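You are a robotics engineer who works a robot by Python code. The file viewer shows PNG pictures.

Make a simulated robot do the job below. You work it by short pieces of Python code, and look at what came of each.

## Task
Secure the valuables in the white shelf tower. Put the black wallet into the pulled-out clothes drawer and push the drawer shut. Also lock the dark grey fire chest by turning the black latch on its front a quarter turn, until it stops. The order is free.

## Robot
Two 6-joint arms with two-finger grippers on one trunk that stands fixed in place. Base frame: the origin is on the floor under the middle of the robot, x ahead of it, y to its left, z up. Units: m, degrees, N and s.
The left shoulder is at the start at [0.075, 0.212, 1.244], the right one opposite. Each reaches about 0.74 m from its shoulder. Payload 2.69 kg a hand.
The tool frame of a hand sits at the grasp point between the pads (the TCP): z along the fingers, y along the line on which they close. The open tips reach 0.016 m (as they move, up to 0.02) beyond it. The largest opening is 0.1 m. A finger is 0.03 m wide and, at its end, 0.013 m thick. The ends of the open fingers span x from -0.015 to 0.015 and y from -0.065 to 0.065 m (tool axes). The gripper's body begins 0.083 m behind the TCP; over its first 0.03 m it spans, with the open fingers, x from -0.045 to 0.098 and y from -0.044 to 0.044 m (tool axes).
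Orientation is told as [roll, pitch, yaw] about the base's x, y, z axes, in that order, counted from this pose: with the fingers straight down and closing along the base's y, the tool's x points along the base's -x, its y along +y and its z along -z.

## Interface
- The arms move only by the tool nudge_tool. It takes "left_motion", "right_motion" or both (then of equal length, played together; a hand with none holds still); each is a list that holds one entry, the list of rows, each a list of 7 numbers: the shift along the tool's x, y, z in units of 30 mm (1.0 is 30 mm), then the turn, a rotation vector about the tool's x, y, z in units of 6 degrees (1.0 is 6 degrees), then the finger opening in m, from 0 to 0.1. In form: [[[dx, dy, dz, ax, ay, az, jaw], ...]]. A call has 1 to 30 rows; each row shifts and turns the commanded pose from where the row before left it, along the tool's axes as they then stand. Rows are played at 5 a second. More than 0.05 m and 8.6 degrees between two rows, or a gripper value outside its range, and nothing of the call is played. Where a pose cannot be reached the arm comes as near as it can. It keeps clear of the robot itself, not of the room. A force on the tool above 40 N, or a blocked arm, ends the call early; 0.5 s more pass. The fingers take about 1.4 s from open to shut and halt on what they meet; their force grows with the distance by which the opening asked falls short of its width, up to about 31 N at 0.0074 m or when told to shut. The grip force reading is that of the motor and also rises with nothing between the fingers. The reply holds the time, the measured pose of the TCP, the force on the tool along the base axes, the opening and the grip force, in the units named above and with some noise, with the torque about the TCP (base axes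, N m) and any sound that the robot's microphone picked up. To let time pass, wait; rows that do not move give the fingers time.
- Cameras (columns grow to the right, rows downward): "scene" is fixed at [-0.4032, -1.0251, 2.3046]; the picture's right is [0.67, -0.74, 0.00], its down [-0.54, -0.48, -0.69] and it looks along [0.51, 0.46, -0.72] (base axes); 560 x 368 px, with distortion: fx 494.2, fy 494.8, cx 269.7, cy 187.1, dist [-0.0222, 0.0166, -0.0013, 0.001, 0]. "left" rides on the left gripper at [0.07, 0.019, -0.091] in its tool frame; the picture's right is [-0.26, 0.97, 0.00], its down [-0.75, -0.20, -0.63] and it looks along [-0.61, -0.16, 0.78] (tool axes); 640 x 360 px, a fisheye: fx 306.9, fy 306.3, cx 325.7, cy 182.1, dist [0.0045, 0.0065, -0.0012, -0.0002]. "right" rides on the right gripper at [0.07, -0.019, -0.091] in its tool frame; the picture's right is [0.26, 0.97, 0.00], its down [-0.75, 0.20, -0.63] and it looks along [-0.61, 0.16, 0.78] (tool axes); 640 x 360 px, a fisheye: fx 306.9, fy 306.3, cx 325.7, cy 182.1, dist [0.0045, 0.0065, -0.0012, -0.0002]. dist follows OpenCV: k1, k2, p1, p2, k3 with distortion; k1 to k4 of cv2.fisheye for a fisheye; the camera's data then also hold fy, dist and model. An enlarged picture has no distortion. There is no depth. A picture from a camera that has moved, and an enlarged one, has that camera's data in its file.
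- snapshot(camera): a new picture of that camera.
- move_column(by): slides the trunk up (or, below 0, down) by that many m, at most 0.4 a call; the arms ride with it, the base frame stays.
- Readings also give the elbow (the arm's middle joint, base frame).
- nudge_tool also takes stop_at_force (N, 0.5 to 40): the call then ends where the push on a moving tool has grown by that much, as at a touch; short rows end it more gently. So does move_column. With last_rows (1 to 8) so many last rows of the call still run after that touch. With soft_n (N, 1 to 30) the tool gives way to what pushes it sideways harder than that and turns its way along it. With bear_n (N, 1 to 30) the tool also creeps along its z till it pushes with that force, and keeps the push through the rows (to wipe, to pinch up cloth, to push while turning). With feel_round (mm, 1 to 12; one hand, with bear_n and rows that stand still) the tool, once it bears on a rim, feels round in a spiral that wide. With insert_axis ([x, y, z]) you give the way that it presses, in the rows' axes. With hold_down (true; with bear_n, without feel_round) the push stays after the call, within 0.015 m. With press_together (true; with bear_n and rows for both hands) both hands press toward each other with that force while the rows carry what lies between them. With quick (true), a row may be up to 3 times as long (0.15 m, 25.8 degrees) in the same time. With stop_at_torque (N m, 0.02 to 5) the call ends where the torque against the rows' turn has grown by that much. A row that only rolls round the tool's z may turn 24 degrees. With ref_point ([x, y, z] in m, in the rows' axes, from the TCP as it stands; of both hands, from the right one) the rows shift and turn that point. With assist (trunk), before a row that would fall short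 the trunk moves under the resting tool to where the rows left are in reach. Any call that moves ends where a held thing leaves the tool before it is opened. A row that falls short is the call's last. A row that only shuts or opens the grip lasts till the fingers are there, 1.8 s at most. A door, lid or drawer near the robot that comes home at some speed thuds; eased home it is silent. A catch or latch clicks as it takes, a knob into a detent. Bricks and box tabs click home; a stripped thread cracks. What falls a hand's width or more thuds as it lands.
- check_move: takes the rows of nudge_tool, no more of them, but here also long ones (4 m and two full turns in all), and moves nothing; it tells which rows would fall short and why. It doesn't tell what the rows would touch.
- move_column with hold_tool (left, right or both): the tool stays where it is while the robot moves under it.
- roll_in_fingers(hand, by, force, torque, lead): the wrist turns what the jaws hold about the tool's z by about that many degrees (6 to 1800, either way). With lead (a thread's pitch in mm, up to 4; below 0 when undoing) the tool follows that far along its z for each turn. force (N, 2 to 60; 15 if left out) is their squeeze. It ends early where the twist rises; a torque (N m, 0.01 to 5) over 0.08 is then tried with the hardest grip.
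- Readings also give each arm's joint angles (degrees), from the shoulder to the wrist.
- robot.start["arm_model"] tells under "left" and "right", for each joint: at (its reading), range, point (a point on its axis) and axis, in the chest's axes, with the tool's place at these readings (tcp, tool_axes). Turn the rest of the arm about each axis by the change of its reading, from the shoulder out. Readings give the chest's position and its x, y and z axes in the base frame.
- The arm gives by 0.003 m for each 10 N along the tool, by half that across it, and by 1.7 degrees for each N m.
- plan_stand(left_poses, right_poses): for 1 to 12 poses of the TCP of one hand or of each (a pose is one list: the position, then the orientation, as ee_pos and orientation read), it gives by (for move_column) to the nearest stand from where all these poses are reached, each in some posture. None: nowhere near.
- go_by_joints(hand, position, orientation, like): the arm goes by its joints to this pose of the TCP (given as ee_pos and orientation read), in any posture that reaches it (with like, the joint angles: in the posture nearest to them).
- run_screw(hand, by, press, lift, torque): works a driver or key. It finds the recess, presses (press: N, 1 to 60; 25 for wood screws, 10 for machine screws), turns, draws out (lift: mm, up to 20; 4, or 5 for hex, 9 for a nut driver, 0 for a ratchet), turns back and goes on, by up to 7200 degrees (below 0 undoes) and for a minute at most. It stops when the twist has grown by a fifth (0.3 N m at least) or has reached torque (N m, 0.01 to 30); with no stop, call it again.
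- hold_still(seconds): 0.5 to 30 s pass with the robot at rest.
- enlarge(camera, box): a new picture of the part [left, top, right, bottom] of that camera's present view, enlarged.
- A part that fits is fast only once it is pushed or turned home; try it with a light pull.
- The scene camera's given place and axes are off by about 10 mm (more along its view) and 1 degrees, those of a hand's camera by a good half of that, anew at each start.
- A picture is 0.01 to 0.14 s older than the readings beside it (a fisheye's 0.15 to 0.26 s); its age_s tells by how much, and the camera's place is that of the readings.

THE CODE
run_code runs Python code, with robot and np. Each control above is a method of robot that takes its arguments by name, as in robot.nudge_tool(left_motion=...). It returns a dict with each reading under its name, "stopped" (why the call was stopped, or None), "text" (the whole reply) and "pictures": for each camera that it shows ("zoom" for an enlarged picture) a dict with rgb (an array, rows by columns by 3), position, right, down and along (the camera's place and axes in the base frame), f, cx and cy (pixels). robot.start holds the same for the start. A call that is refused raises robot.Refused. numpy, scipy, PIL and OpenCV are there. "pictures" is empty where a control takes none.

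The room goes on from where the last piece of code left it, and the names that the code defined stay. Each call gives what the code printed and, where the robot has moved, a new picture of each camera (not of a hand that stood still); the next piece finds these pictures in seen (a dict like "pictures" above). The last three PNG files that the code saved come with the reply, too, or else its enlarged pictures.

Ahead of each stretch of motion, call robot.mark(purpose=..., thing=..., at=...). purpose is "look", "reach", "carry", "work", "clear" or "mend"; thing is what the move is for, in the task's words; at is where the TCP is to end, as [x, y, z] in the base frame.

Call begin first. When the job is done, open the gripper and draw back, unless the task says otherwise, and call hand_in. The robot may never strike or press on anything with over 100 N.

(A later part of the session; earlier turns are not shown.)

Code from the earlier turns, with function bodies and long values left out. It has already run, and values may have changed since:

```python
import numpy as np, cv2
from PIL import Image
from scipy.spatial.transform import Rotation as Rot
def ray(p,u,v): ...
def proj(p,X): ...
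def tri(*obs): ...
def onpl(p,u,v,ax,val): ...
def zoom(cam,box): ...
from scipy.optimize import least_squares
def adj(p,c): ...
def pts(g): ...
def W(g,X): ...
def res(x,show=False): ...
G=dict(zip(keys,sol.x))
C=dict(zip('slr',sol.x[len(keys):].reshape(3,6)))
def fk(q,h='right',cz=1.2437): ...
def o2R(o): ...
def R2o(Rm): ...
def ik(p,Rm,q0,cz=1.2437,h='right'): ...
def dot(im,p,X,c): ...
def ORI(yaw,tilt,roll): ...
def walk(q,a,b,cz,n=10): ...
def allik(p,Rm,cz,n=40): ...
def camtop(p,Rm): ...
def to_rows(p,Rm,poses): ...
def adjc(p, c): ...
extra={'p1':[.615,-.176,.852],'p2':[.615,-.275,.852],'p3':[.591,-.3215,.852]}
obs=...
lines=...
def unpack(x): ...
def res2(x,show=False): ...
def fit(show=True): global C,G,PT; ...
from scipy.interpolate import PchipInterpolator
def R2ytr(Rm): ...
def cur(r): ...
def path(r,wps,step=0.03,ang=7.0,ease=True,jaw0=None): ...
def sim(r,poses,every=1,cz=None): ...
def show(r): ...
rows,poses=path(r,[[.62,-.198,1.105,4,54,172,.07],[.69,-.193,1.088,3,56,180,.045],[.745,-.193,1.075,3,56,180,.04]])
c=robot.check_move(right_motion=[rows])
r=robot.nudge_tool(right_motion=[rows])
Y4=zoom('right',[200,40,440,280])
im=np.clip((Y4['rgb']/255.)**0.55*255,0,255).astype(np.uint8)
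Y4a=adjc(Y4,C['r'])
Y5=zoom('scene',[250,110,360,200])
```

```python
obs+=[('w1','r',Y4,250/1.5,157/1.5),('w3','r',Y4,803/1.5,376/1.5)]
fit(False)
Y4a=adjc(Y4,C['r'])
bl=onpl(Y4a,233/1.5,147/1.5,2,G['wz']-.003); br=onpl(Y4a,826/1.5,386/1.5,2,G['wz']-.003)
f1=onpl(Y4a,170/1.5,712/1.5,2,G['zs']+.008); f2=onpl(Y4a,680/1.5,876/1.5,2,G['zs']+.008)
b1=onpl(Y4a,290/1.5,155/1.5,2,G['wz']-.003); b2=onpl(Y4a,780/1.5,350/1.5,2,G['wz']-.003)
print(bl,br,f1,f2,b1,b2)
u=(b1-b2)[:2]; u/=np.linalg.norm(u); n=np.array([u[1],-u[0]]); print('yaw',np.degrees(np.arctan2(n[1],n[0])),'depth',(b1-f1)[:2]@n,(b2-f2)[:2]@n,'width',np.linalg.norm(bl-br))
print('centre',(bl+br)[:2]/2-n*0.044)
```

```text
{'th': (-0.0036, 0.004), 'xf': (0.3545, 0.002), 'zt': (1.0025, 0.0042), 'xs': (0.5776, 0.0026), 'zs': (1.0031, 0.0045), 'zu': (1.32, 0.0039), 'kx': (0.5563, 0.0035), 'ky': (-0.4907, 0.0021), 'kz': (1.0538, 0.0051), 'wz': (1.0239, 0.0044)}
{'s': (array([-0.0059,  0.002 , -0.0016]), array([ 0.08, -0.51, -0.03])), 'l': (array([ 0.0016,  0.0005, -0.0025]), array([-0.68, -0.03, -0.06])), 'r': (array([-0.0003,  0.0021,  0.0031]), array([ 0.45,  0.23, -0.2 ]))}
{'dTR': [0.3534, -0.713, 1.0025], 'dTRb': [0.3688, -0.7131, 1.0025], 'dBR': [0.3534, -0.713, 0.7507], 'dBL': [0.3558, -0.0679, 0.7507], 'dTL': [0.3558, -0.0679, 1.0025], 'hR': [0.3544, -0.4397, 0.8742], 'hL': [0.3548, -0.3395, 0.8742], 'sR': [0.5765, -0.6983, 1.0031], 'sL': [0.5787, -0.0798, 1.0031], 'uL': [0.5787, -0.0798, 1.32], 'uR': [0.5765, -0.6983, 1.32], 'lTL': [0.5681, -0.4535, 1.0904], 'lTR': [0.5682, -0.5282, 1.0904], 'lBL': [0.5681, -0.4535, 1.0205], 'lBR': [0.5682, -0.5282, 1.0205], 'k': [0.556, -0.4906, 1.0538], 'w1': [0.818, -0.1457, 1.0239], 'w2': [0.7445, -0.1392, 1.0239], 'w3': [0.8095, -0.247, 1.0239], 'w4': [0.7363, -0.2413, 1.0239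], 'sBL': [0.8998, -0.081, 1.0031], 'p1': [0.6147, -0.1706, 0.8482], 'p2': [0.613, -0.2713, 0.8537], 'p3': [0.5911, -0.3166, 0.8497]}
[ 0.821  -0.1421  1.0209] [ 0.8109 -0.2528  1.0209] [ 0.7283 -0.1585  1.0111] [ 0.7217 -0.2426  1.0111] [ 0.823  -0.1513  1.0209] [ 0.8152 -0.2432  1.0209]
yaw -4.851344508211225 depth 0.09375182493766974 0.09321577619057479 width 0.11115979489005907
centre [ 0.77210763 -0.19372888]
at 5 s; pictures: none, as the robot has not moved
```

```python
robot.mark(purpose='reach',thing='black wallet',at=[.762,-.194,1.046])
p,Rm=cur(r); Rd=ORI(3,56,180)
pts_=[[.749,-.1945,1.070],[.753,-.194,1.066],[.756,-.194,1.062],[.759,-.194,1.058],[.761,-.194,1.055],[.762,-.194,1.053]]+[[.762,-.194,1.053-.0012*i] for i in range(1,14)]
rows=to_rows(p,Rm,[(np.array(x),Rd,.04) for x in pts_])
c=robot.check_move(right_motion=[rows]); print(c['text'])
if 'every row' in c['text']:
    r=robot.nudge_tool(right_motion=[rows],stop_at_force=3); show(r)
```

```text
every row is in reach
{'stopped': "stopped in row 19 (right hand): the force on the tool changed by as much as was asked; the commanded pose now lies on the row's line, as far along as the tool got", 't': 9.5, 'right_ee_pos': [0.7628, -0.1926, 1.0435], 'right_orientation': [0.1, 56.0, -176.7], 'right_wrist_force': [1.1, -1.1, 0.9], 'right_moment': [0.02, -0.03, 0.02], 'right_width': 0.0402, 'right_finger_force': 0.1, 'right_joint angles': [63.4, 19.3, 0.0, 32.0, -157.6, 39.8, -5.1], 'right_elbow': [0.3585, -0.2507, 1.1536], 'chest position': [0.0001, 0.0002, 1.2432]}
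["right joints allow a turn about the tool's z of: [170.0, -160.0]", "stopped in row 19 (right hand): the force on the tool changed by as much as was asked; the commanded pose now lies on the row's line, as far along as the tool got"]
at 10 s; pictures: scene, right
```

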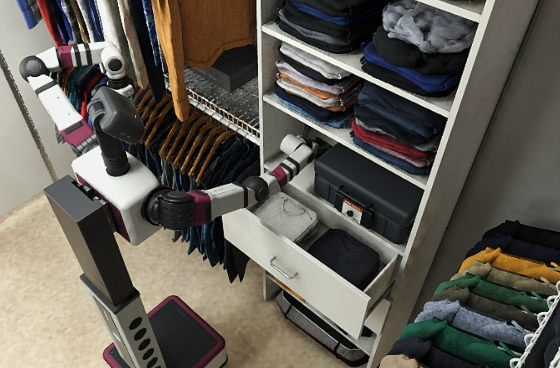

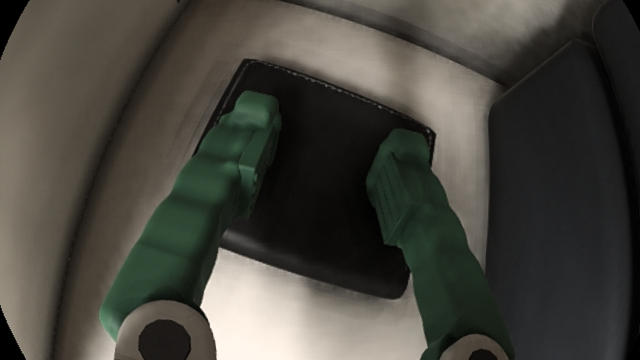

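```python
robot.mark(purpose='work',thing='black wallet',at=[.595,-.21,1.042])
p,Rm=cur(r); p0=p.copy(); zc=p[2]-.0016
xs_=[0,.004,.012,.024,.038,.050,.058]
poses=[(np.array([p0[0]-d,p0[1]-d*.1,zc]),Rm,.04) for d in xs_]
rows=to_rows(p,Rm,poses)
r=robot.nudge_tool(right_motion=[rows]); show(r)
```

```text
{'stopped': None, 't': 11.3, 'right_ee_pos': [0.7044, -0.1978, 1.0427], 'right_orientation': [0.2, 56.3, -176.8], 'right_wrist_force': [0.4, 0.8, 4.4], 'right_moment': [0.07, -0.05, 0.02], 'right_width': 0.0402, 'right_finger_force': 0.1, 'right_joint angles': [47.4, 20.8, 0.0, 67.3, -161.6, 57.8, 3.4], 'right_elbow': [0.3116, -0.2806, 1.0891], 'chest position': [-0.0002, 0.0003, 1.2433]}
["right joints allow a turn about the tool's z of: [160.0, -170.0]"]
at 11 s; pictures: scene, right
```

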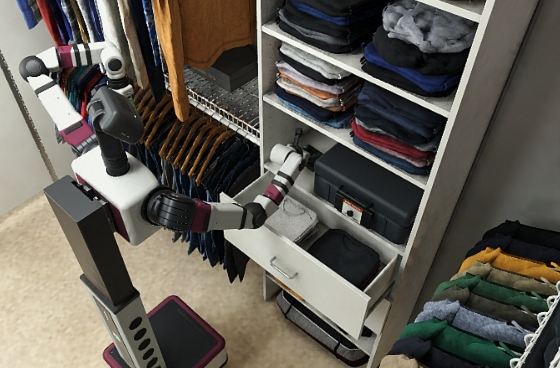

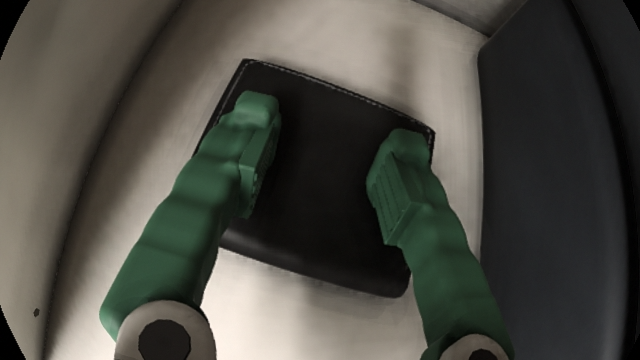

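```python
p,Rm=cur(r); y0,t0,r0=R2ytr(Rm)
fr=np.array([.05,.15,.29,.43,.57,.71,.84,.94,1.0])
poses=[(np.array([p[0]+(.5945-p[0])*f,p[1]+(-.212-p[1])*f,p[2]]),ORI(y0+5*f,t0,r0),.04) for f in fr]
rows=to_rows(p,Rm,poses); sim(r,poses,4)
c=robot.check_move(right_motion=[rows]); print(c['text'])
if 'every row' in c['text']:
    r=robot.nudge_tool(right_motion=[rows]); show(r); rd3=r
    Y6=zoom('right',[170,30,470,330]); Image.fromarray(np.clip((Y6['rgb']/255.)**0.6*255,0,255).astype(np.uint8)).resize((960,960)).save('a.png')
```

```text
0 [ 0.699 -0.199  1.043] [  46.   21.    0.   69. -162.   59.    4.] 0.0 elb [ 0.31  -0.281  1.084] wr [ 0.529 -0.208  1.156] lnk [ 0.537 -0.3    1.161]
4 [ 0.642 -0.206  1.043] [  36.   24.    0.   89. -157.   67.    5.] 0.0 elb [ 0.272 -0.308  1.053] wr [ 0.472 -0.223  1.156] lnk [ 0.486 -0.314  1.163]
8 [ 0.594 -0.212  1.043] [  29.   28.    0.  101. -153.   71.    7.] 0.0 elb [ 0.24  -0.333  1.038] wr [ 0.426 -0.236  1.156] lnk [ 0.444 -0.325  1.166]
every row is in reach
{'stopped': None, 't': 13.4, 'right_ee_pos': [0.5941, -0.2123, 1.0431], 'right_orientation': [-0.1, 56.5, -172.3], 'right_wrist_force': [1.0, 1.0, 4.5], 'right_moment': [0.01, -0.05, -0.03], 'right_width': 0.0402, 'right_finger_force': 0.1, 'right_joint angles': [28.8, 28.4, 0.0, 101.5, -153.0, 71.1, 7.4], 'right_elbow': [0.2409, -0.3365, 1.0374], 'chest position': [-0.0003, 0.0002, 1.2433]}
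["right joints allow a turn about the tool's z of: [160.0, -180.0]"]
at 13 s; pictures: scene, right, a.png
```

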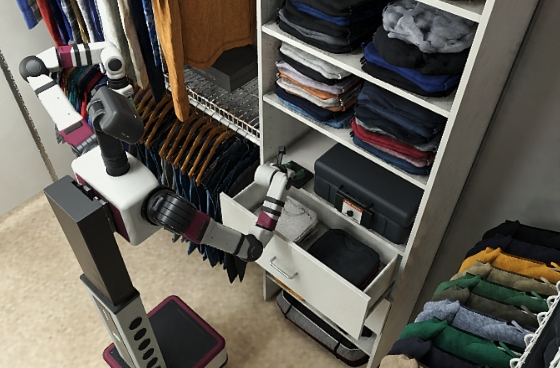

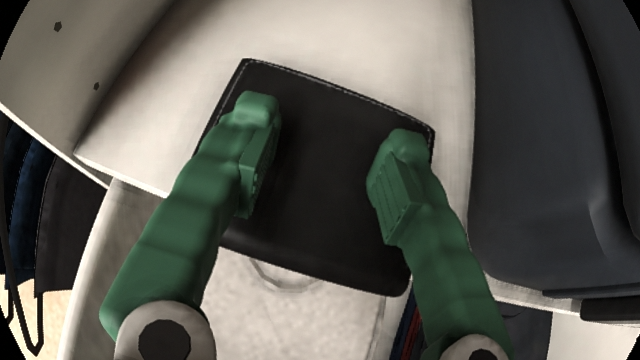

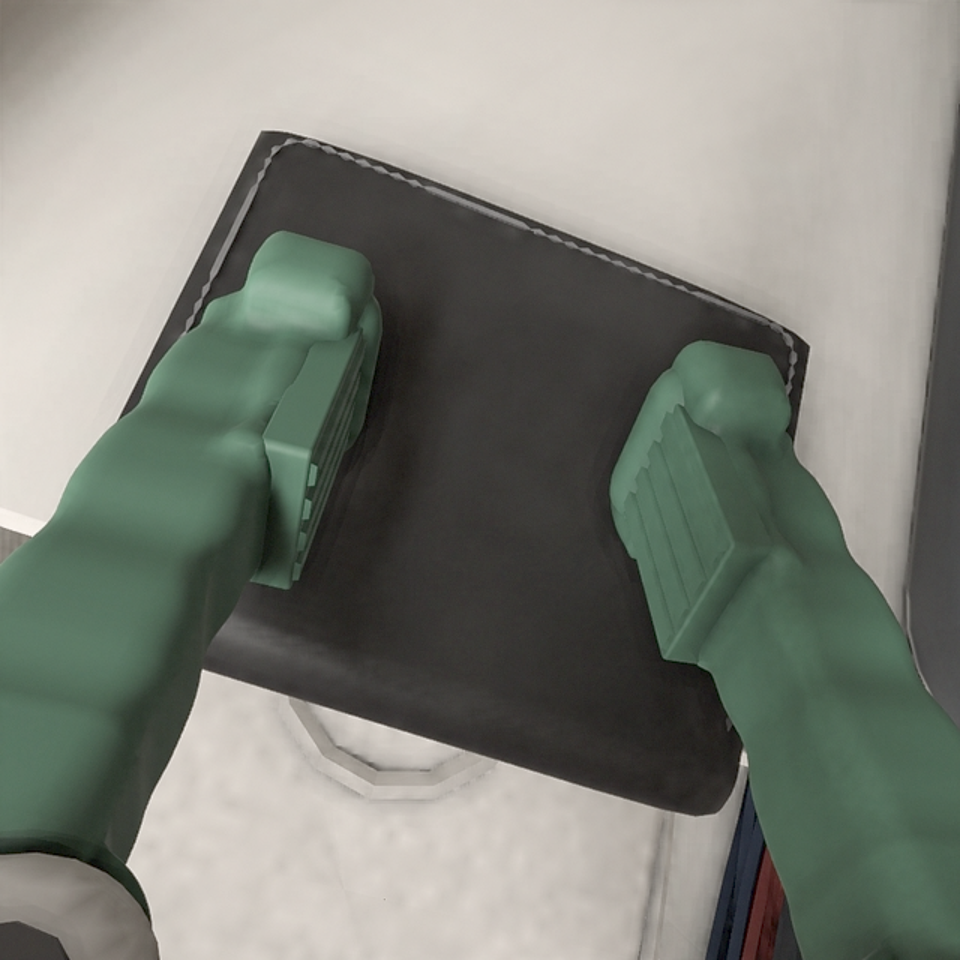

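```python
Y6a=adjc(Y6,C['r'])
for wz in (1.0239,1.0215):
    zs=wz-.0208
    bl=onpl(Y6a,261/1.5,131/1.5,2,wz-.003); br=onpl(Y6a,810/1.5,346/1.5,2,wz-.003)
    f1=onpl(Y6a,203/1.5,668/1.5,2,zs+.011); f2=onpl(Y6a,680/1.5,812/1.5,2,zs+.011)
    b1=onpl(Y6a,330/1.5,144/1.5,2,wz-.003); b2=onpl(Y6a,750/1.5,306/1.5,2,wz-.003)
    print(bl,br,f1,f2,b1,b2)
    u=(b1-b2)[:2]; u/=np.linalg.norm(u); n=np.array([u[1],-u[0]]); print('yaw',np.degrees(np.arctan2(n[1],n[0])),'depth',(b1-f1)[:2]@n,(b2-f2)[:2]@n,'width',np.linalg.norm(bl-br))
R3=adjc(seen['right'],C['r'])
print('shelf edge',onpl(Y6a,20/1.5,518/1.5,2,1.002),onpl(R3,78,153,2,1.002),'chest',onpl(R3,470,200,2,1.01))
# simple clearance model
BOX={'shelf':[[.577,.90],[-.70,-.08],[.983,1.002]],'upper':[[.577,.9],[-.72,-.06],[1.30,1.55]],'wallL':[[.572,.9],[-.081,-.06],[0,2]],'wallR':[[.572,.9],[-.72,-.698],[0,2]],
'chest':[[.59,.87],[-.68,-.303],[1.0,1.15]],'plate':[[.568,.6],[-.575,-.405],[1.01,1.10]],'chandle':[[.55,.6],[-.555,-.425],[1.112,1.128]],
'dfront':[[.354,.37],[-.713,-.068],[.75,1.002]],'dsideL':[[.37,.7],[-.11,-.093],[.77,.975]],'pile':[[.38,.64],[-.335,-.115],[.76,.853]],'wallet':[[.556,.65],[-.267,-.156],[1.002,1.0225]]}
def bd(X,b):
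    b=np.array(b); d=np.maximum(b[:,0]-X,X-b[:,1]); return np.linalg.norm(np.maximum(d,0),axis=1)+np.minimum(d.max(1),0)
def body(q,cz,jaw):
    p,Rm,P,A=fk(q,cz=cz); out={}
    F=[[x,sg*(jaw/2+t),z] for x in(-.014,.014) for sg in(-1,1) for t in(0,.014) for z in(.017,0,-.02,-.05)]
    out['fing']=(p+np.array(F)@Rm.T,0)
    Bd=[[x,y,z] for x in(-.04,0,.04) for y in(-.044,.044) for z in(-.083,-.11,-.14)]
    out['body']=(p+np.array(Bd)@Rm.T,0)
    Cm=[[x,y,z] for x in(.06,.098) for y in(-.044,0) for z in(-.083,-.12)]
    out['cam']=(p+np.array(Cm)@Rm.T,0)
    e1=np.cross(A[5],Rm[:,2]); e2=Rm[:,2]
    ring=np.array([np.cos(a)*e1+np.sin(a)*e2 for a in np.linspace(0,6.28,17)])*.037
    out['wrist']=(np.vstack([P[5]+A[5]*t+ring for t in(.03,-.03,-.06,-.092)]),0)
    out['fore']=(np.array([P[4]+(P[5]-.062*A[5]-P[4])*t for t in np.linspace(-.2,.9,12)]),.042)
    out['elb']=(P[3][None],.05)
    return out
def clear(r,poses,Q=None,cz=None,boxes=None,thr=.03,skip=()):
    cz=cz or r['chest position'][2]; Q=Q or sim(r,poses,3,cz); m={}
    for i,(q,ps) in enumerate(zip(Q,poses)):
        for n,(X,rad) in body(q,cz,ps[2]).items():
            for bn,b in (boxes or BOX).items():
                if bn in skip: continue
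                d=bd(X,b).min()-rad
                if d<m.get((n,bn),(thr,0))[0]: m[(n,bn)]=(round(float(d),4),i)
    print(m)
rows,poses=path(r,[[.592,-.213,1.056,7,52,176,.04],[.588,-.214,1.062,5,32,140,.055],[.591,-.213,1.054,2,15,105,.09],[.596,-.212,1.046,0,9,90,.1]],step=.02)
clear(r,poses); print(len(rows))
print(robot.check_move(right_motion=[rows])['text'])
```

```text
[ 0.6483 -0.1562  1.0209] [ 0.6484 -0.2676  1.0209] [ 0.5571 -0.1817  1.0141] [ 0.5577 -0.2625  1.0141] [ 0.6512 -0.1681  1.0209] [ 0.652  -0.2537  1.0209]
yaw 0.5354589855645493 depth 0.09422298799324684 0.09437812140533425 width 0.11140004488329437
[ 0.6501 -0.1554  1.0185] [ 0.6502 -0.2688  1.0185] [ 0.5572 -0.1814  1.0117] [ 0.5578 -0.2636  1.0117] [ 0.653  -0.1675  1.0185] [ 0.6539 -0.2547  1.0185]
yaw 0.5913345257659255 depth 0.09593835351631941 0.096186734782662 width 0.11340004409170217
shelf edge [ 0.5719 -0.1427  1.002 ] [ 0.5735 -0.0831  1.002 ] chest [ 0.6222 -0.3031  1.01  ]
0 [ 0.593 -0.213  1.052] [  31.   29.    0.  102. -153.   76.    6.] 0.0 elb [ 0.25  -0.334  1.047] wr [ 0.429 -0.234  1.173] lnk [ 0.448 -0.323  1.184]
3 [ 0.589 -0.214  1.06 ] [  39.   29.    0.   97. -151.   91.  -10.] 0.0 elb [ 0.282 -0.328  1.074] wr [ 0.452 -0.228  1.212] lnk [ 0.473 -0.317  1.222]
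6 [ 0.588 -0.214  1.062] [  45.   29.    0.   90. -151.  100.  -29.] 0.0 elb [ 0.303 -0.318  1.095] wr [ 0.476 -0.224  1.233] lnk [ 0.495 -0.314  1.241]
9 [ 0.589 -0.214  1.06 ] [  51.   27.    0.   80. -153.  107.  -49.] 0.0 elb [ 0.323 -0.304  1.117] wr [ 0.506 -0.219  1.247] lnk [ 0.523 -0.31   1.252]
12 [ 0.591 -0.213  1.054] [  57.   26.    0.   68. -155.  110.  -70.] 0.0 elb [ 0.34  -0.289  1.139] wr [ 0.539 -0.215  1.252] lnk [ 0.551 -0.306  1.254]
15 [ 0.596 -0.212  1.046] [  62.   24.    0.   57. -157.  110.  -85.] 0.0 elb [ 0.351 -0.277  1.157] wr [ 0.564 -0.212  1.248] lnk [ 0.571 -0.304  1.25 ]
{('fing', 'shelf'): (0.0277, 0), ('fing', 'wallet'): (0.0036, 8), ('cam', 'wallL'): (0.0291, 9), ('wrist', 'upper'): (0.0132, 14), ('fore', 'upper'): (0.0205, 15)}
16
every row is in reach
at 13 s; pictures: scene
```

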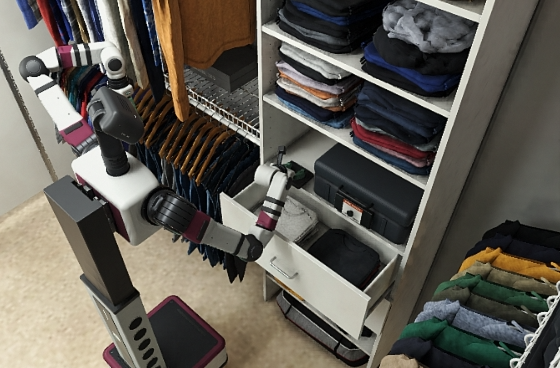

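```python
rows,poses=path(r,[[.592,-.213,1.057,7,52,176,.04],[.587,-.214,1.069,5,33,140,.05],[.589,-.213,1.058,2,17,105,.09],[.594,-.212,1.040,.5,11,90,.1]],step=.02)
rows.append([0,0,0,0,0,0,.1])
clear(r,poses); print(len(rows))
c=robot.check_move(right_motion=[rows]); print(c['text'])
if 'every row' in c['text']:
    robot.mark(purpose='reach',thing='black wallet',at=[.606,-.212,1.012])
    r=robot.nudge_tool(right_motion=[rows]); show(r); rd4=r
    Y7=zoom('right',[110,20,540,340]); Image.fromarray(np.clip((Y7['rgb']/255.)**0.6*255,0,255).astype(np.uint8)).resize((960,960)).save('a.png')
```

```text
0 [ 0.593 -0.213  1.052] [  31.   29.    0.  102. -153.   76.    6.] 0.0 elb [ 0.25  -0.334  1.047] wr [ 0.428 -0.234  1.173] lnk [ 0.448 -0.323  1.184]
3 [ 0.589 -0.214  1.066] [  40.   30.    0.   97. -151.   92.   -9.] 0.0 elb [ 0.283 -0.329  1.077] wr [ 0.451 -0.228  1.216] lnk [ 0.471 -0.317  1.227]
6 [ 0.587 -0.214  1.069] [  46.   29.    0.   91. -151.  100.  -29.] 0.0 elb [ 0.304 -0.32   1.097] wr [ 0.472 -0.224  1.239] lnk [ 0.493 -0.314  1.247]
9 [ 0.587 -0.214  1.066] [  51.   28.    0.   82. -152.  107.  -49.] 0.0 elb [ 0.322 -0.307  1.116] wr [ 0.501 -0.219  1.252] lnk [ 0.518 -0.31   1.257]
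12 [ 0.589 -0.213  1.057] [  56.   26.    0.   71. -155.  110.  -70.] 0.0 elb [ 0.337 -0.292  1.134] wr [ 0.531 -0.215  1.254] lnk [ 0.544 -0.306  1.257]
15 [ 0.594 -0.212  1.04 ] [  59.   24.    0.   62. -157.  109.  -85.] 0.0 elb [ 0.345 -0.281  1.145] wr [ 0.555 -0.212  1.241] lnk [ 0.564 -0.304  1.243]
{('fing', 'shelf'): (0.028, 0), ('fing', 'wallet'): (0.0058, 13), ('wrist', 'upper'): (0.0175, 13), ('fore', 'upper'): (0.0288, 13)}
17
every row is in reach
{'stopped': None, 't': 17.1, 'right_ee_pos': [0.5941, -0.2098, 1.0399], 'right_orientation': [10.6, 0.2, -89.1], 'right_wrist_force': [0.2, -0.7, 0.1], 'right_moment': [-0.05, 0.0, 0.0], 'right_width': 0.0987, 'right_finger_force': 0.2, 'right_joint angles': [59.3, 24.4, 0.0, 60.9, -156.7, 109.4, -85.3], 'right_elbow': [0.3465, -0.2824, 1.1445], 'chest position': [0.0004, 0.0, 1.2433]}
["right joints allow a turn about the tool's z of: [250.0, -80.0]"]
at 17 s; pictures: scene, right, a.png
```

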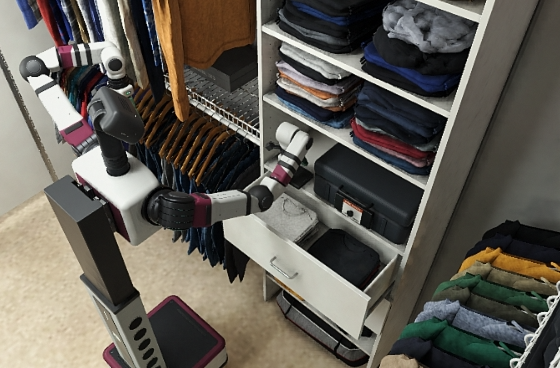

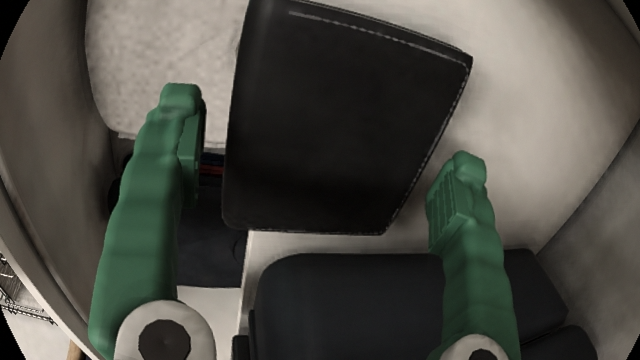

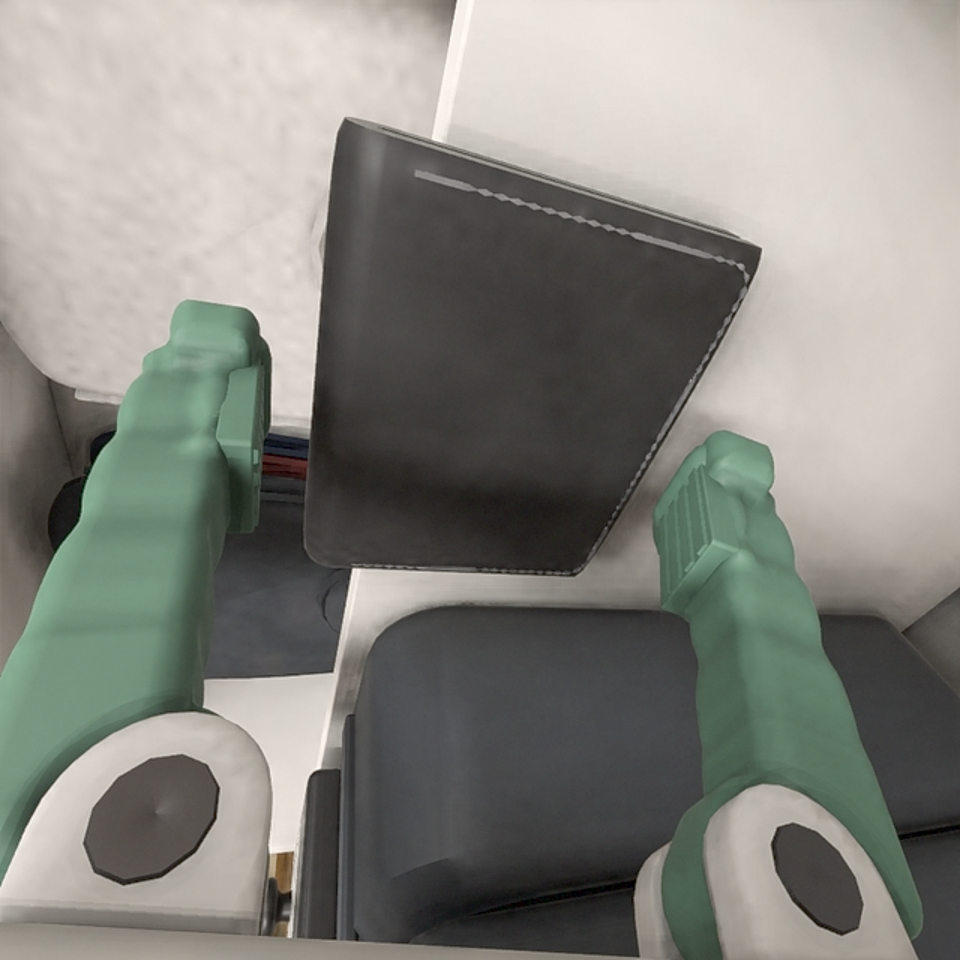

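```python
Y7a=adjc(Y7,C['r'])
print(tri((Y6a,261/1.5,131/1.5),(Y7a,761/1.5,249/1.5)),tri((Y6a,810/1.5,346/1.5),(Y7a,578/1.5,576/1.5)))
print('stitch near left',onpl(Y7a,416/1.5,174/1.5,2,1.0225))
for zz in (1.011,1.014): print('fold',[onpl(Y7a,u/1.5,v/1.5,2,zz) for u,v in((334,170),(322,280),(313,400),(305,530))])
for zz in (1.017,1.020): print('far',[onpl(Y7a,u/1.5,v/1.5,2,zz) for u,v in((750,292),(706,370),(660,448),(600,548))])
print('shelf edge',onpl(Y7a,468/1.5,10/1.5,2,1.002),onpl(Y7a,354/1.5,580/1.5,2,1.002))
p,Rm=cur(r)
im=cv2.resize(np.clip((Y7['rgb']/255.)**0.6*255,0,255).astype(np.uint8),(1280,1280))
for sg in(-1,1):
    for x in(-.015,.015):
        for z in(-.02,0,.016):
            u=proj(Y7a,p+Rm@np.array([x,sg*.05,z]))*2; cv2.circle(im,(int(u[0]),int(u[1])),3,(255,0,0) if x>0 else (0,0,255),-1)
Image.fromarray(im[300:900,150:1100]).save('a.png')
```

```text
(array([ 0.6498, -0.1552,  1.017 ]), [0.0011, 0.0011]) (array([ 0.6526, -0.2703,  1.0156]), [0.0002, 0.0002])
stitch near left [ 0.5698 -0.1598  1.0225]
fold [array([ 0.5561, -0.1646,  1.011 ]), array([ 0.5557, -0.1854,  1.011 ]), array([ 0.5561, -0.2151,  1.011 ]), array([ 0.5572, -0.2607,  1.011 ])]
fold [array([ 0.5562, -0.1641,  1.014 ]), array([ 0.5558, -0.1844,  1.014 ]), array([ 0.5562, -0.2133,  1.014 ]), array([ 0.5572, -0.2577,  1.014 ])]
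far [array([ 0.652 , -0.1644,  1.017 ]), array([ 0.6529, -0.1851,  1.017 ]), array([ 0.6533, -0.2107,  1.017 ]), array([ 0.6536, -0.2538,  1.017 ])]
far [array([ 0.6494, -0.1638,  1.02  ]), array([ 0.6503, -0.184 ,  1.02  ]), array([ 0.6506, -0.2089,  1.02  ]), array([ 0.6509, -0.2508,  1.02  ])]
shelf edge [ 0.5761 -0.1355  1.002 ] [ 0.5756 -0.294   1.002 ]
at 17 s; pictures: a.png
```

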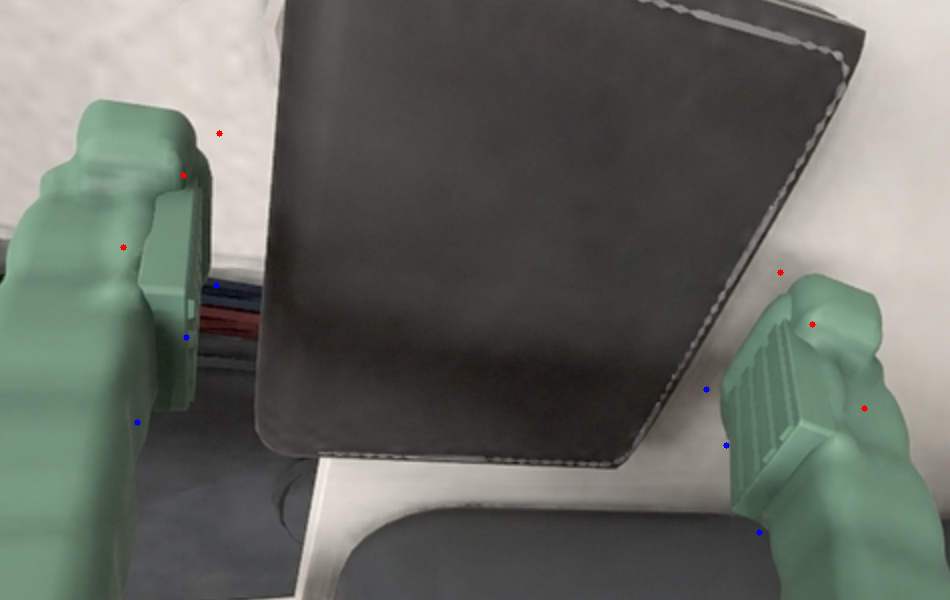

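```python
def mirror(pa,r,a,b):
    p,Rm=cur(r); M=np.diag([1,-1,1.])
    o1,d1=ray(pa,*a); o2,d2=ray(pa,*b)
    o1=M@Rm.T@(o1-p); d1=M@Rm.T@d1; o2=Rm.T@(o2-p); d2=Rm.T@d2
    A=2*np.eye(3)-np.outer(d1,d1)-np.outer(d2,d2); X=np.linalg.solve(A,o1-d1*(d1@o1)+o2-d2*(d2@o2))
    return X.round(4),round(np.linalg.norm(np.cross(X-o1,d1)),4)
cv=lambda u,v:((u+150)/2,(v+300)/2)
for n,a,b in (('pad rear top',(187,292),(800,423)),('pad rear bot',(187,408),(735,515)),('pad front top',(193,188),(787,320)),('tip in',(190,115),(795,283)),('tip out',(82,108),(876,298))):
    print(n,mirror(Y7a,r,cv(*a),cv(*b)),mirror(Y7,r,cv(*a),cv(*b)))
for n,a,b in (('pad rear top',(310,451),(733,543)),('pad rear bot',(290,588),(667,658)),('pad front top',(360,335),(680,405)),('tip in',(370,262),(682,352)),('tip out',(268,235),(775,360))):
    print('40mm',n,mirror(Y6a,rd3,np.array(a)/1.5,np.array(b)/1.5))
Y8=zoom('right',[140,70,260,220]); Y9=zoom('right',[390,130,510,270])
```

```text
pad rear top (array([ 0.0099,  0.043 , -0.0195]), np.float64(0.0002)) (array([ 0.0099,  0.0451, -0.0176]), np.float64(0.0004))
pad rear bot (array([-0.0103,  0.043 , -0.0205]), np.float64(0.0005)) (array([-0.0117,  0.0454, -0.0184]), np.float64(0.0008))
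pad front top (array([0.0096, 0.0513, 0.0078]), np.float64(0.0006)) (array([0.0095, 0.0538, 0.011 ]), np.float64(0.0004))
tip in (array([0.0138, 0.0557, 0.0191]), np.float64(0.0014)) (array([0.0141, 0.0581, 0.0222]), np.float64(0.0018))
tip out (array([0.0141, 0.0706, 0.016 ]), np.float64(0.0005)) (array([0.0142, 0.0741, 0.0196]), np.float64(0.0002))
40mm pad rear top (array([ 0.0153,  0.0231, -0.0264]), np.float64(0.0001))
40mm pad rear bot (array([-0.0034,  0.0228, -0.0275]), np.float64(0.0))
40mm pad front top (array([ 0.0154,  0.0215, -0.0003]), np.float64(0.0004))
40mm tip in (array([0.0193, 0.0224, 0.01  ]), np.float64(0.0007))
40mm tip out (array([0.0208, 0.0355, 0.0094]), np.float64(0.0002))
at 17 s; pictures: 056_zoom.png, 057_zoom.png
```

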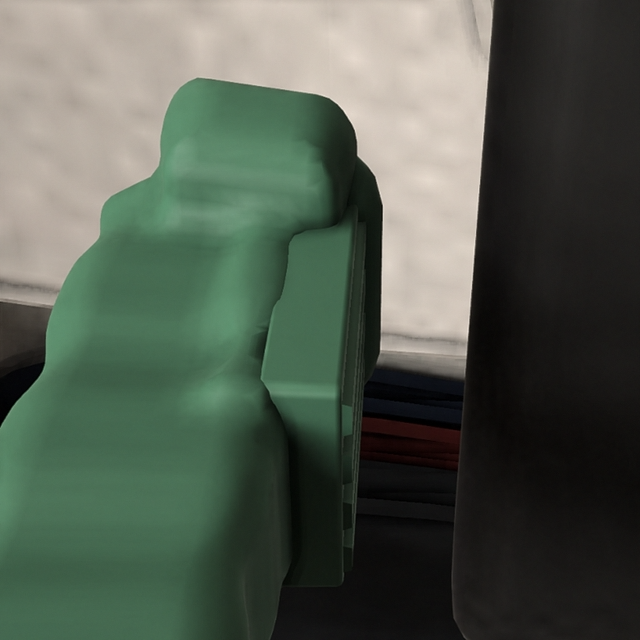

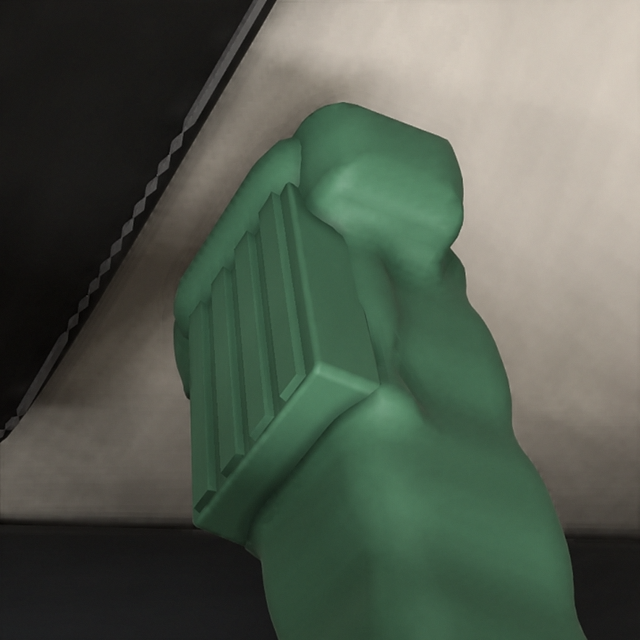

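```python
FO=[(Y8,rd4,'a',1,-1,(341,392)),(Y9,rd4,'a',1,1,(318,366)),(Y8,rd4,'a',-1,-1,(342,584)),(Y9,rd4,'a',-1,1,(196,523)),
    (Y7,rd4,'b',1,-1,cv(193,188)),(Y7,rd4,'b',1,1,cv(787,320)),
    (Y6,rd3,'c',1,-1,(310/1.5,451/1.5)),(Y6,rd3,'c',1,1,(733/1.5,543/1.5)),(Y6,rd3,'c',-1,-1,(290/1.5,588/1.5)),(Y6,rd3,'c',-1,1,(667/1.5,658/1.5)),
    (Y6,rd3,'d',1,-1,(360/1.5,335/1.5)),(Y6,rd3,'d',1,1,(680/1.5,405/1.5))]
extra.update(a=[.01,.043,-.02],b=[.01,.051,.008],c=[.01,.02,-.02],d=[.01,.02,.008],v1=[.65,-.155,1.018],v2=[.652,-.27,1.018])
obs+=[('v1','r',Y6,261/1.5,131/1.5),('v1','r',Y7,761/1.5,249/1.5),('v2','r',Y6,810/1.5,346/1.5),('v2','r',Y7,578/1.5,576/1.5)]
lines+=[('sL','sR','r',Y7,468/1.5,10/1.5),('sL','sR','r',Y7,354/1.5,580/1.5),('sL','sR','r',Y6,20/1.5,523/1.5)]
res_old=res2
def res2(x,show=False):
    g,c,P=unpack(x); r=list(res_old(x,show))
    for pic,rd,n,sx,sy,uv in FO:
        p,Rm=cur(rd); X=p+Rm@np.array([sx*P['a'][0],sy*P[n][1],P[n][2]]); o,d=ray(adjc(pic,c['r']),*uv)
        e=(X-o)/np.linalg.norm(X-o)-d; r+=list(e/.002)
        if show: print('F',n,round(np.linalg.norm(e)*np.linalg.norm(X-o)*1000,2),end='; ')
    r+=[(P[n][0]-.01)*10 for n in 'bcd']
    r.append((np.linalg.norm((P['a']-P['b'])[1:])-np.linalg.norm((P['c']-P['d'])[1:]))/.0005)
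    r.append((P['v1'][2]-P['v2'][2])/.0005)
    return np.array(r)
fit(True)
Y7a=adjc(Y7,C['r'])
zz=G['zs']+.01; print('fold',[onpl(Y7a,u/1.5,v/1.5,2,zz) for u,v in((334,170),(322,280),(313,400),(305,530))])
zz=PT['v1'][2]; print('far',[onpl(Y7a,u/1.5,v/1.5,2,zz) for u,v in((750,292),(706,370),(660,448),(600,548))])
```

```text
dTR r 0.3; dTR l 2.0; dTR s 1.0; dTRb r 0.5; dTRb l 0.9; dTRb s 0.5; dBR r 1.7; dBR s 1.3; dBL r 0.7; dBL l 1.9; dTL l 2.2; hR r 0.4; hR s 1.6; hR l 2.7; hL r 0.2; hL s 1.1; hL l 3.2; sR r 0.5; sR l 2.4; sL r 0.6; uL s 1.5; uR s 0.3; uR l 3.7; lTL s 0.2; lTL l 0.6; lTR s 0.1; lTR l 1.1; lBL s 0.7; lBL l 0.8; lBL r 0.4; lBR s 0.1; k s 0.1; k l 1.0; w1 r 2.0; w1 s 0.6; w2 r 0.7; w2 s 0.7; w3 r 0.9; w4 r 0.4; sBL r 0.5; sL r 1.4; w4 r 0.1; w3 r 0.9; p1 s 0.3; p1 r 0.2; p2 s 0.4; p2 r 0.5; p2 r 0.1; p3 s 0.8; p3 r 0.9; p3 r 0.4; w1 r 0.1; w3 r 0.1; v1 r 0.7; v1 r 0.4; v2 r 0.8; v2 r 0.9; line r -4.1; line r 1.3; line r -2.3; line r 0.4; line r 5.2; line r -1.3; line s 1.0; line s 0.4; line r 0.7; line r -0.6; line r 36.6; F a 1.25; F a 0.78; F a 1.35; F a 0.54; F b 1.57; F b 1.0; F c 0.46; F c 0.53; F c 0.66; F c 0.99; F d 0.51; F d 1.03; 
{'th': (-0.0005, 0.0024), 'xf': (0.3521, 0.0015), 'zt': (1.0082, 0.0024), 'xs': (0.5727, 0.001), 'zs': (1.0114, 0.0022), 'zu': (1.3256, 0.0025), 'kx': (0.5526, 0.003), 'ky': (-0.4889, 0.002), 'kz': (1.0599, 0.0039), 'wz': (1.0295, 0.0025)}
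{'s': (array([-0.0093,  0.0006,  0.0005]), array([ 0.12, -0.49, -0.17])), 'l': (array([ 0.0002,  0.0006, -0.0061]), array([-0.76, -0.11, -0.15])), 'r': (array([-0.0018,  0.0035, -0.0022]), array([ 0.42,  0.53, -0.24]))}
{'dTR': [0.3519, -0.7105, 1.0082], 'dTRb': [0.367, -0.7106, 1.0082], 'dBR': [0.3519, -0.7105, 0.7575], 'dBL': [0.3522, -0.0675, 0.7575], 'dTL': [0.3522, -0.0675, 1.0082], 'hR': [0.352, -0.4388, 0.8808], 'hL': [0.3521, -0.3391, 0.8808], 'sR': [0.5726, -0.695, 1.0114], 'sL': [0.5729, -0.0809, 1.0114], 'uL': [0.5729, -0.0809, 1.3256], 'uR': [0.5726, -0.695, 1.3256], 'lTL': [0.5644, -0.452, 1.0965], 'lTR': [0.5648, -0.5263, 1.0965], 'lBL': [0.5644, -0.452, 1.0268], 'lBR': [0.5648, -0.5263, 1.0268], 'k': [0.5526, -0.4889, 1.0599], 'w1': [0.8139, -0.1449, 1.0295], 'w2': [0.7408, -0.1382, 1.0295], 'w3': [0.8056, -0.2456, 1.0295], 'w4': [0.732, -0.2397, 1.0295], 'sBL': [0.8911, -0.081, 1.0114], 'p1': [0.6125, -0.1692, 0.8531], 'p2': [0.6097, -0.2702, 0.86], 'p3': [0.588, -0.3154, 0.8558], 'a': [0.0109, 0.0439, -0.0227], 'b': [0.01, 0.0522, 0.0047], 'c': [0.01, 0.0257, -0.0236], 'd': [0.01, 0.024, 0.0052], 'v1': [0.6488, -0.1535, 1.0187], 'v2': [0.6513, -0.2703, 1.0187]}
fold [array([ 0.5537, -0.1619,  1.0214]), array([ 0.5534, -0.1817,  1.0214]), array([ 0.5538, -0.2098,  1.0214]), array([ 0.555 , -0.2531,  1.0214])]
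far [array([ 0.6522, -0.1628,  1.0187]), array([ 0.6532, -0.1842,  1.0187]), array([ 0.6537, -0.2106,  1.0187]), array([ 0.6542, -0.2549,  1.0187])]
at 17 s; pictures: none, as the robot has not moved
```

```python
lines=lines[:-1]
Y7n=zoom('right',[110,20,540,340]); print(Y7n['position'],Y7['position'],Y7n['along'],Y7['along'],Y7n['f'],Y7n['cx'],Y7['cx'])
a=np.clip((Y7n['rgb']/255.)**0.6*255,0,255).astype(np.uint8)
Image.fromarray(a).resize((960,960)).save('a.png')
print(np.abs(Y7n['rgb'].astype(float)-Y7['rgb']).mean())
res_old2=res2
def res2(x,show=False):
    g,c,P=unpack(x); return np.r_[res_old2(x,show),(g['wz']-1.0225)/.0007]
fit(True)
```

```text
[ 0.5575 -0.1417  1.1256] [ 0.5575 -0.1417  1.1256] [ 0.3111 -0.6019 -0.7354] [ 0.3111 -0.6019 -0.7354] 336.9 321.4 321.4
1.1532413736979166
dTR r 0.6; dTR l 2.0; dTR s 0.9; dTRb r 0.5; dTRb l 1.0; dTRb s 0.4; dBR r 0.8; dBR s 1.2; dBL r 0.8; dBL l 1.3; dTL l 2.1; hR r 0.3; hR s 1.6; hR l 3.1; hL r 0.3; hL s 1.3; hL l 3.6; sR r 1.3; sR l 1.8; sL r 0.6; uL s 1.2; uR s 0.1; uR l 4.4; lTL s 0.1; lTL l 0.1; lTR s 0.1; lTR l 0.8; lBL s 0.5; lBL l 0.8; lBL r 0.3; lBR s 0.1; k s 0.1; k l 0.7; w1 r 1.3; w1 s 1.1; w2 r 0.6; w2 s 0.5; w3 r 1.3; w4 r 1.0; sBL r 1.4; sL r 1.1; w4 r 0.2; w3 r 1.5; p1 s 0.1; p1 r 0.1; p2 s 0.4; p2 r 0.4; p2 r 0.1; p3 s 0.8; p3 r 1.0; p3 r 0.4; w1 r 0.1; w3 r 0.2; v1 r 0.5; v1 r 0.3; v2 r 0.8; v2 r 1.0; line r -3.3; line r 1.8; line r -1.2; line r 0.6; line r 4.3; line r -1.7; line s 1.0; line s 0.3; line r 1.2; line r 0.8; F a 1.26; F a 0.69; F a 1.38; F a 0.52; F b 1.61; F b 0.92; F c 0.53; F c 0.64; F c 0.7; F c 1.0; F d 0.58; F d 0.98; 
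{'th': (-0.0015, 0.0024), 'xf': (0.3543, 0.0012), 'zt': (1.0044, 0.0019), 'xs': (0.5746, 0.0008), 'zs': (1.0068, 0.0016), 'zu': (1.322, 0.0023), 'kx': (0.5547, 0.0029), 'ky': (-0.4898, 0.0019), 'kz': (1.0558, 0.0036), 'wz': (1.0233, 0.0012)}
{'s': (array([-0.0073, -0.0005,  0.0044]), array([ 0.  , -0.48, -0.13])), 'l': (array([ 0.0003,  0.0008, -0.003 ]), array([-0.71, -0.06, -0.1 ])), 'r': (array([-0.0013,  0.0042,  0.0033]), array([ 0.63,  0.33, -0.22]))}
{'dTR': [0.3538, -0.7114, 1.0044], 'dTRb': [0.3691, -0.7115, 1.0044], 'dBR': [0.3538, -0.7114, 0.7531], 'dBL': [0.3548, -0.0687, 0.7531], 'dTL': [0.3548, -0.0687, 1.0044], 'hR': [0.3542, -0.4395, 0.8765], 'hL': [0.3544, -0.3397, 0.8765], 'sR': [0.5741, -0.6958, 1.0068], 'sL': [0.575, -0.0824, 1.0068], 'uL': [0.575, -0.0824, 1.322], 'uR': [0.5741, -0.6958, 1.322], 'lTL': [0.5667, -0.4527, 1.0922], 'lTR': [0.567, -0.5271, 1.0922], 'lBL': [0.5667, -0.4527, 1.0223], 'lBR': [0.567, -0.5271, 1.0223], 'k': [0.5546, -0.4898, 1.0558], 'w1': [0.8164, -0.1454, 1.0233], 'w2': [0.7441, -0.1389, 1.0233], 'w3': [0.8081, -0.2467, 1.0233], 'w4': [0.7356, -0.2416, 1.0233], 'sBL': [0.8907, -0.0829, 1.0068], 'p1': [0.6136, -0.1709, 0.8493], 'p2': [0.6115, -0.2713, 0.8553], 'p3': [0.5898, -0.3164, 0.8513], 'a': [0.0103, 0.0414, -0.0225], 'b': [0.01, 0.0494, 0.0035], 'c': [0.01, 0.0244, -0.0234], 'd': [0.01, 0.0228, 0.0041], 'v1': [0.6457, -0.1564, 1.0207], 'v2': [0.6477, -0.2672, 1.0205]}
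at 17 s; pictures: a.png
```

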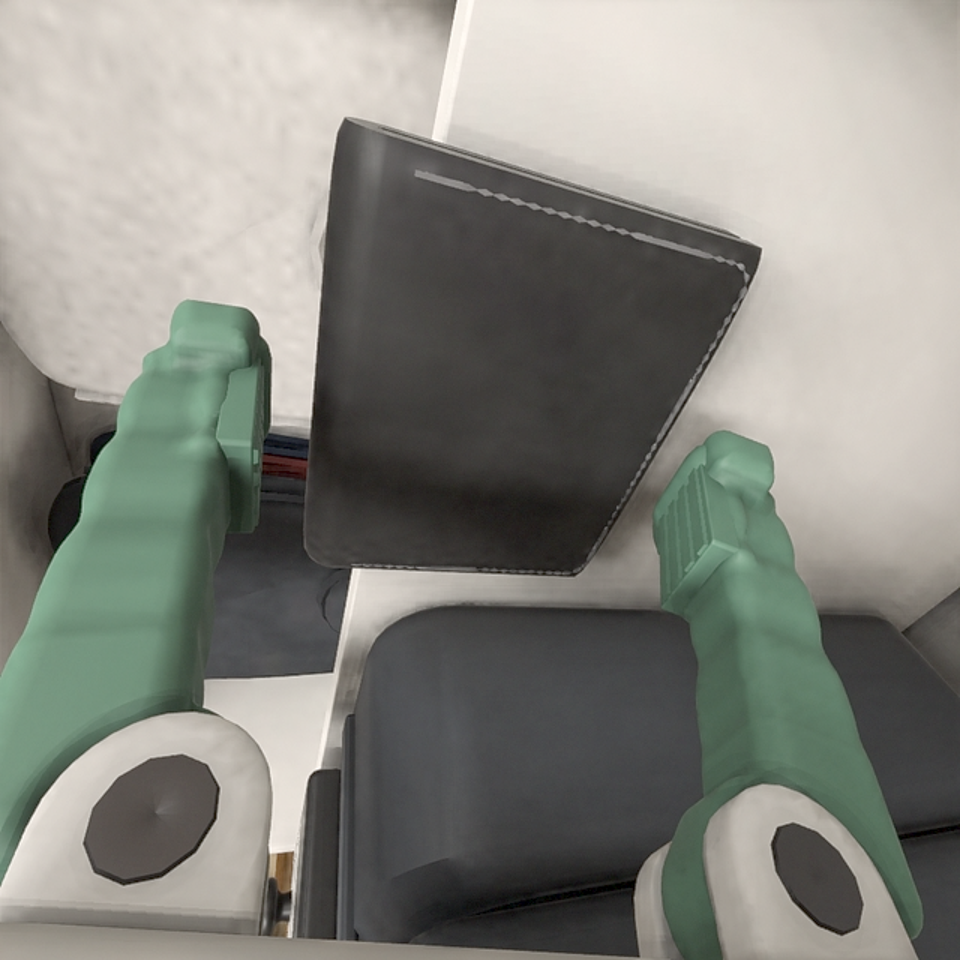

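```python
p,Rm=cur(r); y0,t0,r0=R2ytr(Rm); print(y0,t0,r0)
wp=[(.5965,1.038,10),(.599,1.035,9),(.6005,1.031,8),(.6015,1.027,7.3),(.602,1.0235,7),(.6023,1.021,7),(.6025,1.019,7),(.6026,1.018,7)]
poses=[(np.array([x,-.2115,z]),ORI(.7,t,90),.1) for x,z,t in wp]
rows=to_rows(p,Rm,poses)
c=robot.check_move(right_motion=[rows]); print(c['text'])
if 'every row' in c['text']:
    r=robot.nudge_tool(right_motion=[rows],stop_at_force=4); show(r)
    Y=zoom('right',[110,20,540,340]); Image.fromarray(np.clip((Y['rgb']/255.)**0.6*255,0,255).astype(np.uint8)).resize((960,960)).save('a.png')
```

```text
1.9685644714014714 10.601865052782147 91.08711792911929
every row is in reach
{'stopped': None, 't': 19.1, 'right_ee_pos': [0.6024, -0.2141, 1.017], 'right_orientation': [7.2, -0.3, -89.7], 'right_wrist_force': [1.0, -0.3, 1.9], 'right_moment': [0.01, -0.03, -0.01], 'right_width': 0.0987, 'right_finger_force': 0.4, 'right_joint angles': [61.7, 23.3, 0.0, 50.4, -158.9, 105.2, -87.6], 'right_elbow': [0.3497, -0.2699, 1.1568], 'chest position': [0.0003, 0.0001, 1.2433]}
["right joints allow a turn about the tool's z of: [260.0, -80.0]"]
at 19 s; pictures: scene, right, a.png
```

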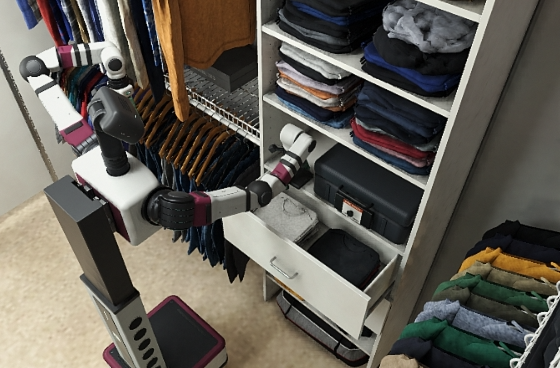

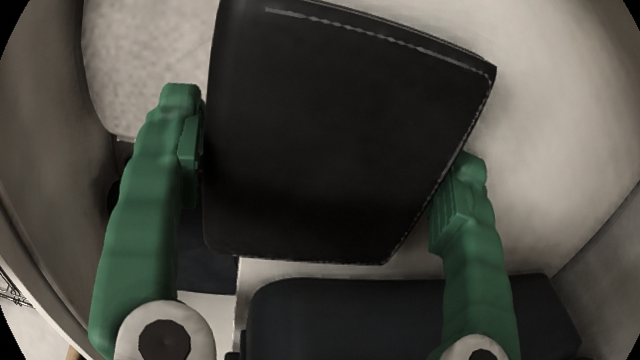

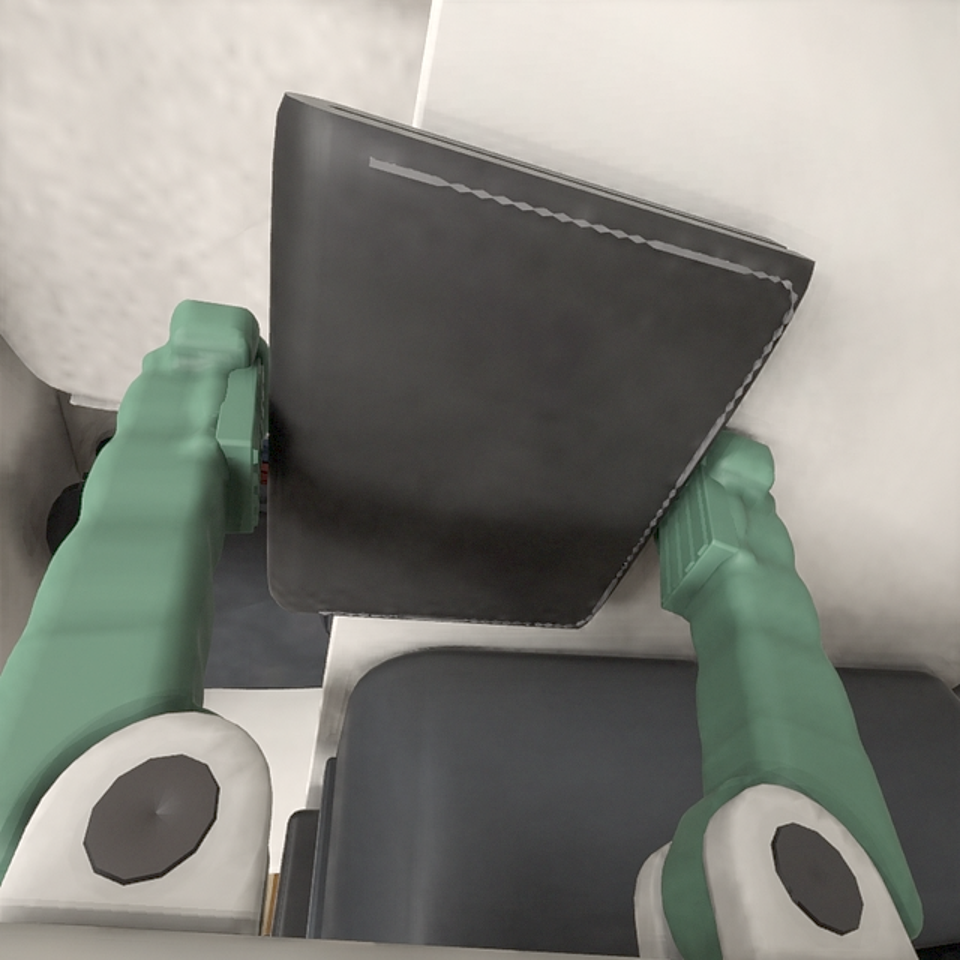

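```python
r=robot.nudge_tool(right_motion=[[[0,0,0,0,0,0,.089]]]); show(r)
Y=zoom('right',[110,20,540,340]); Image.fromarray(np.clip((Y['rgb']/255.)**0.6*255,0,255).astype(np.uint8)).resize((960,960)).save('a.png')
```

```text
{'stopped': None, 't': 20.6, 'right_ee_pos': [0.602, -0.2145, 1.0172], 'right_orientation': [7.2, -0.4, -89.7], 'right_wrist_force': [-0.4, -0.5, 2.1], 'right_mean force': [0.11, -0.08, 0.92], 'right_moment': [0.18, -0.17, -0.03], 'right_width': 0.0938, 'right_finger_force': 14.3, 'right_joint angles': [61.8, 23.2, 0.0, 50.3, -159.1, 105.3, -87.7], 'right_elbow': [0.3517, -0.2727, 1.1563], 'chest position': [-0.0, -0.0002, 1.2433]}
["right joints allow a turn about the tool's z of: [260.0, -80.0]"]
at 21 s; pictures: scene, right, a.png
```

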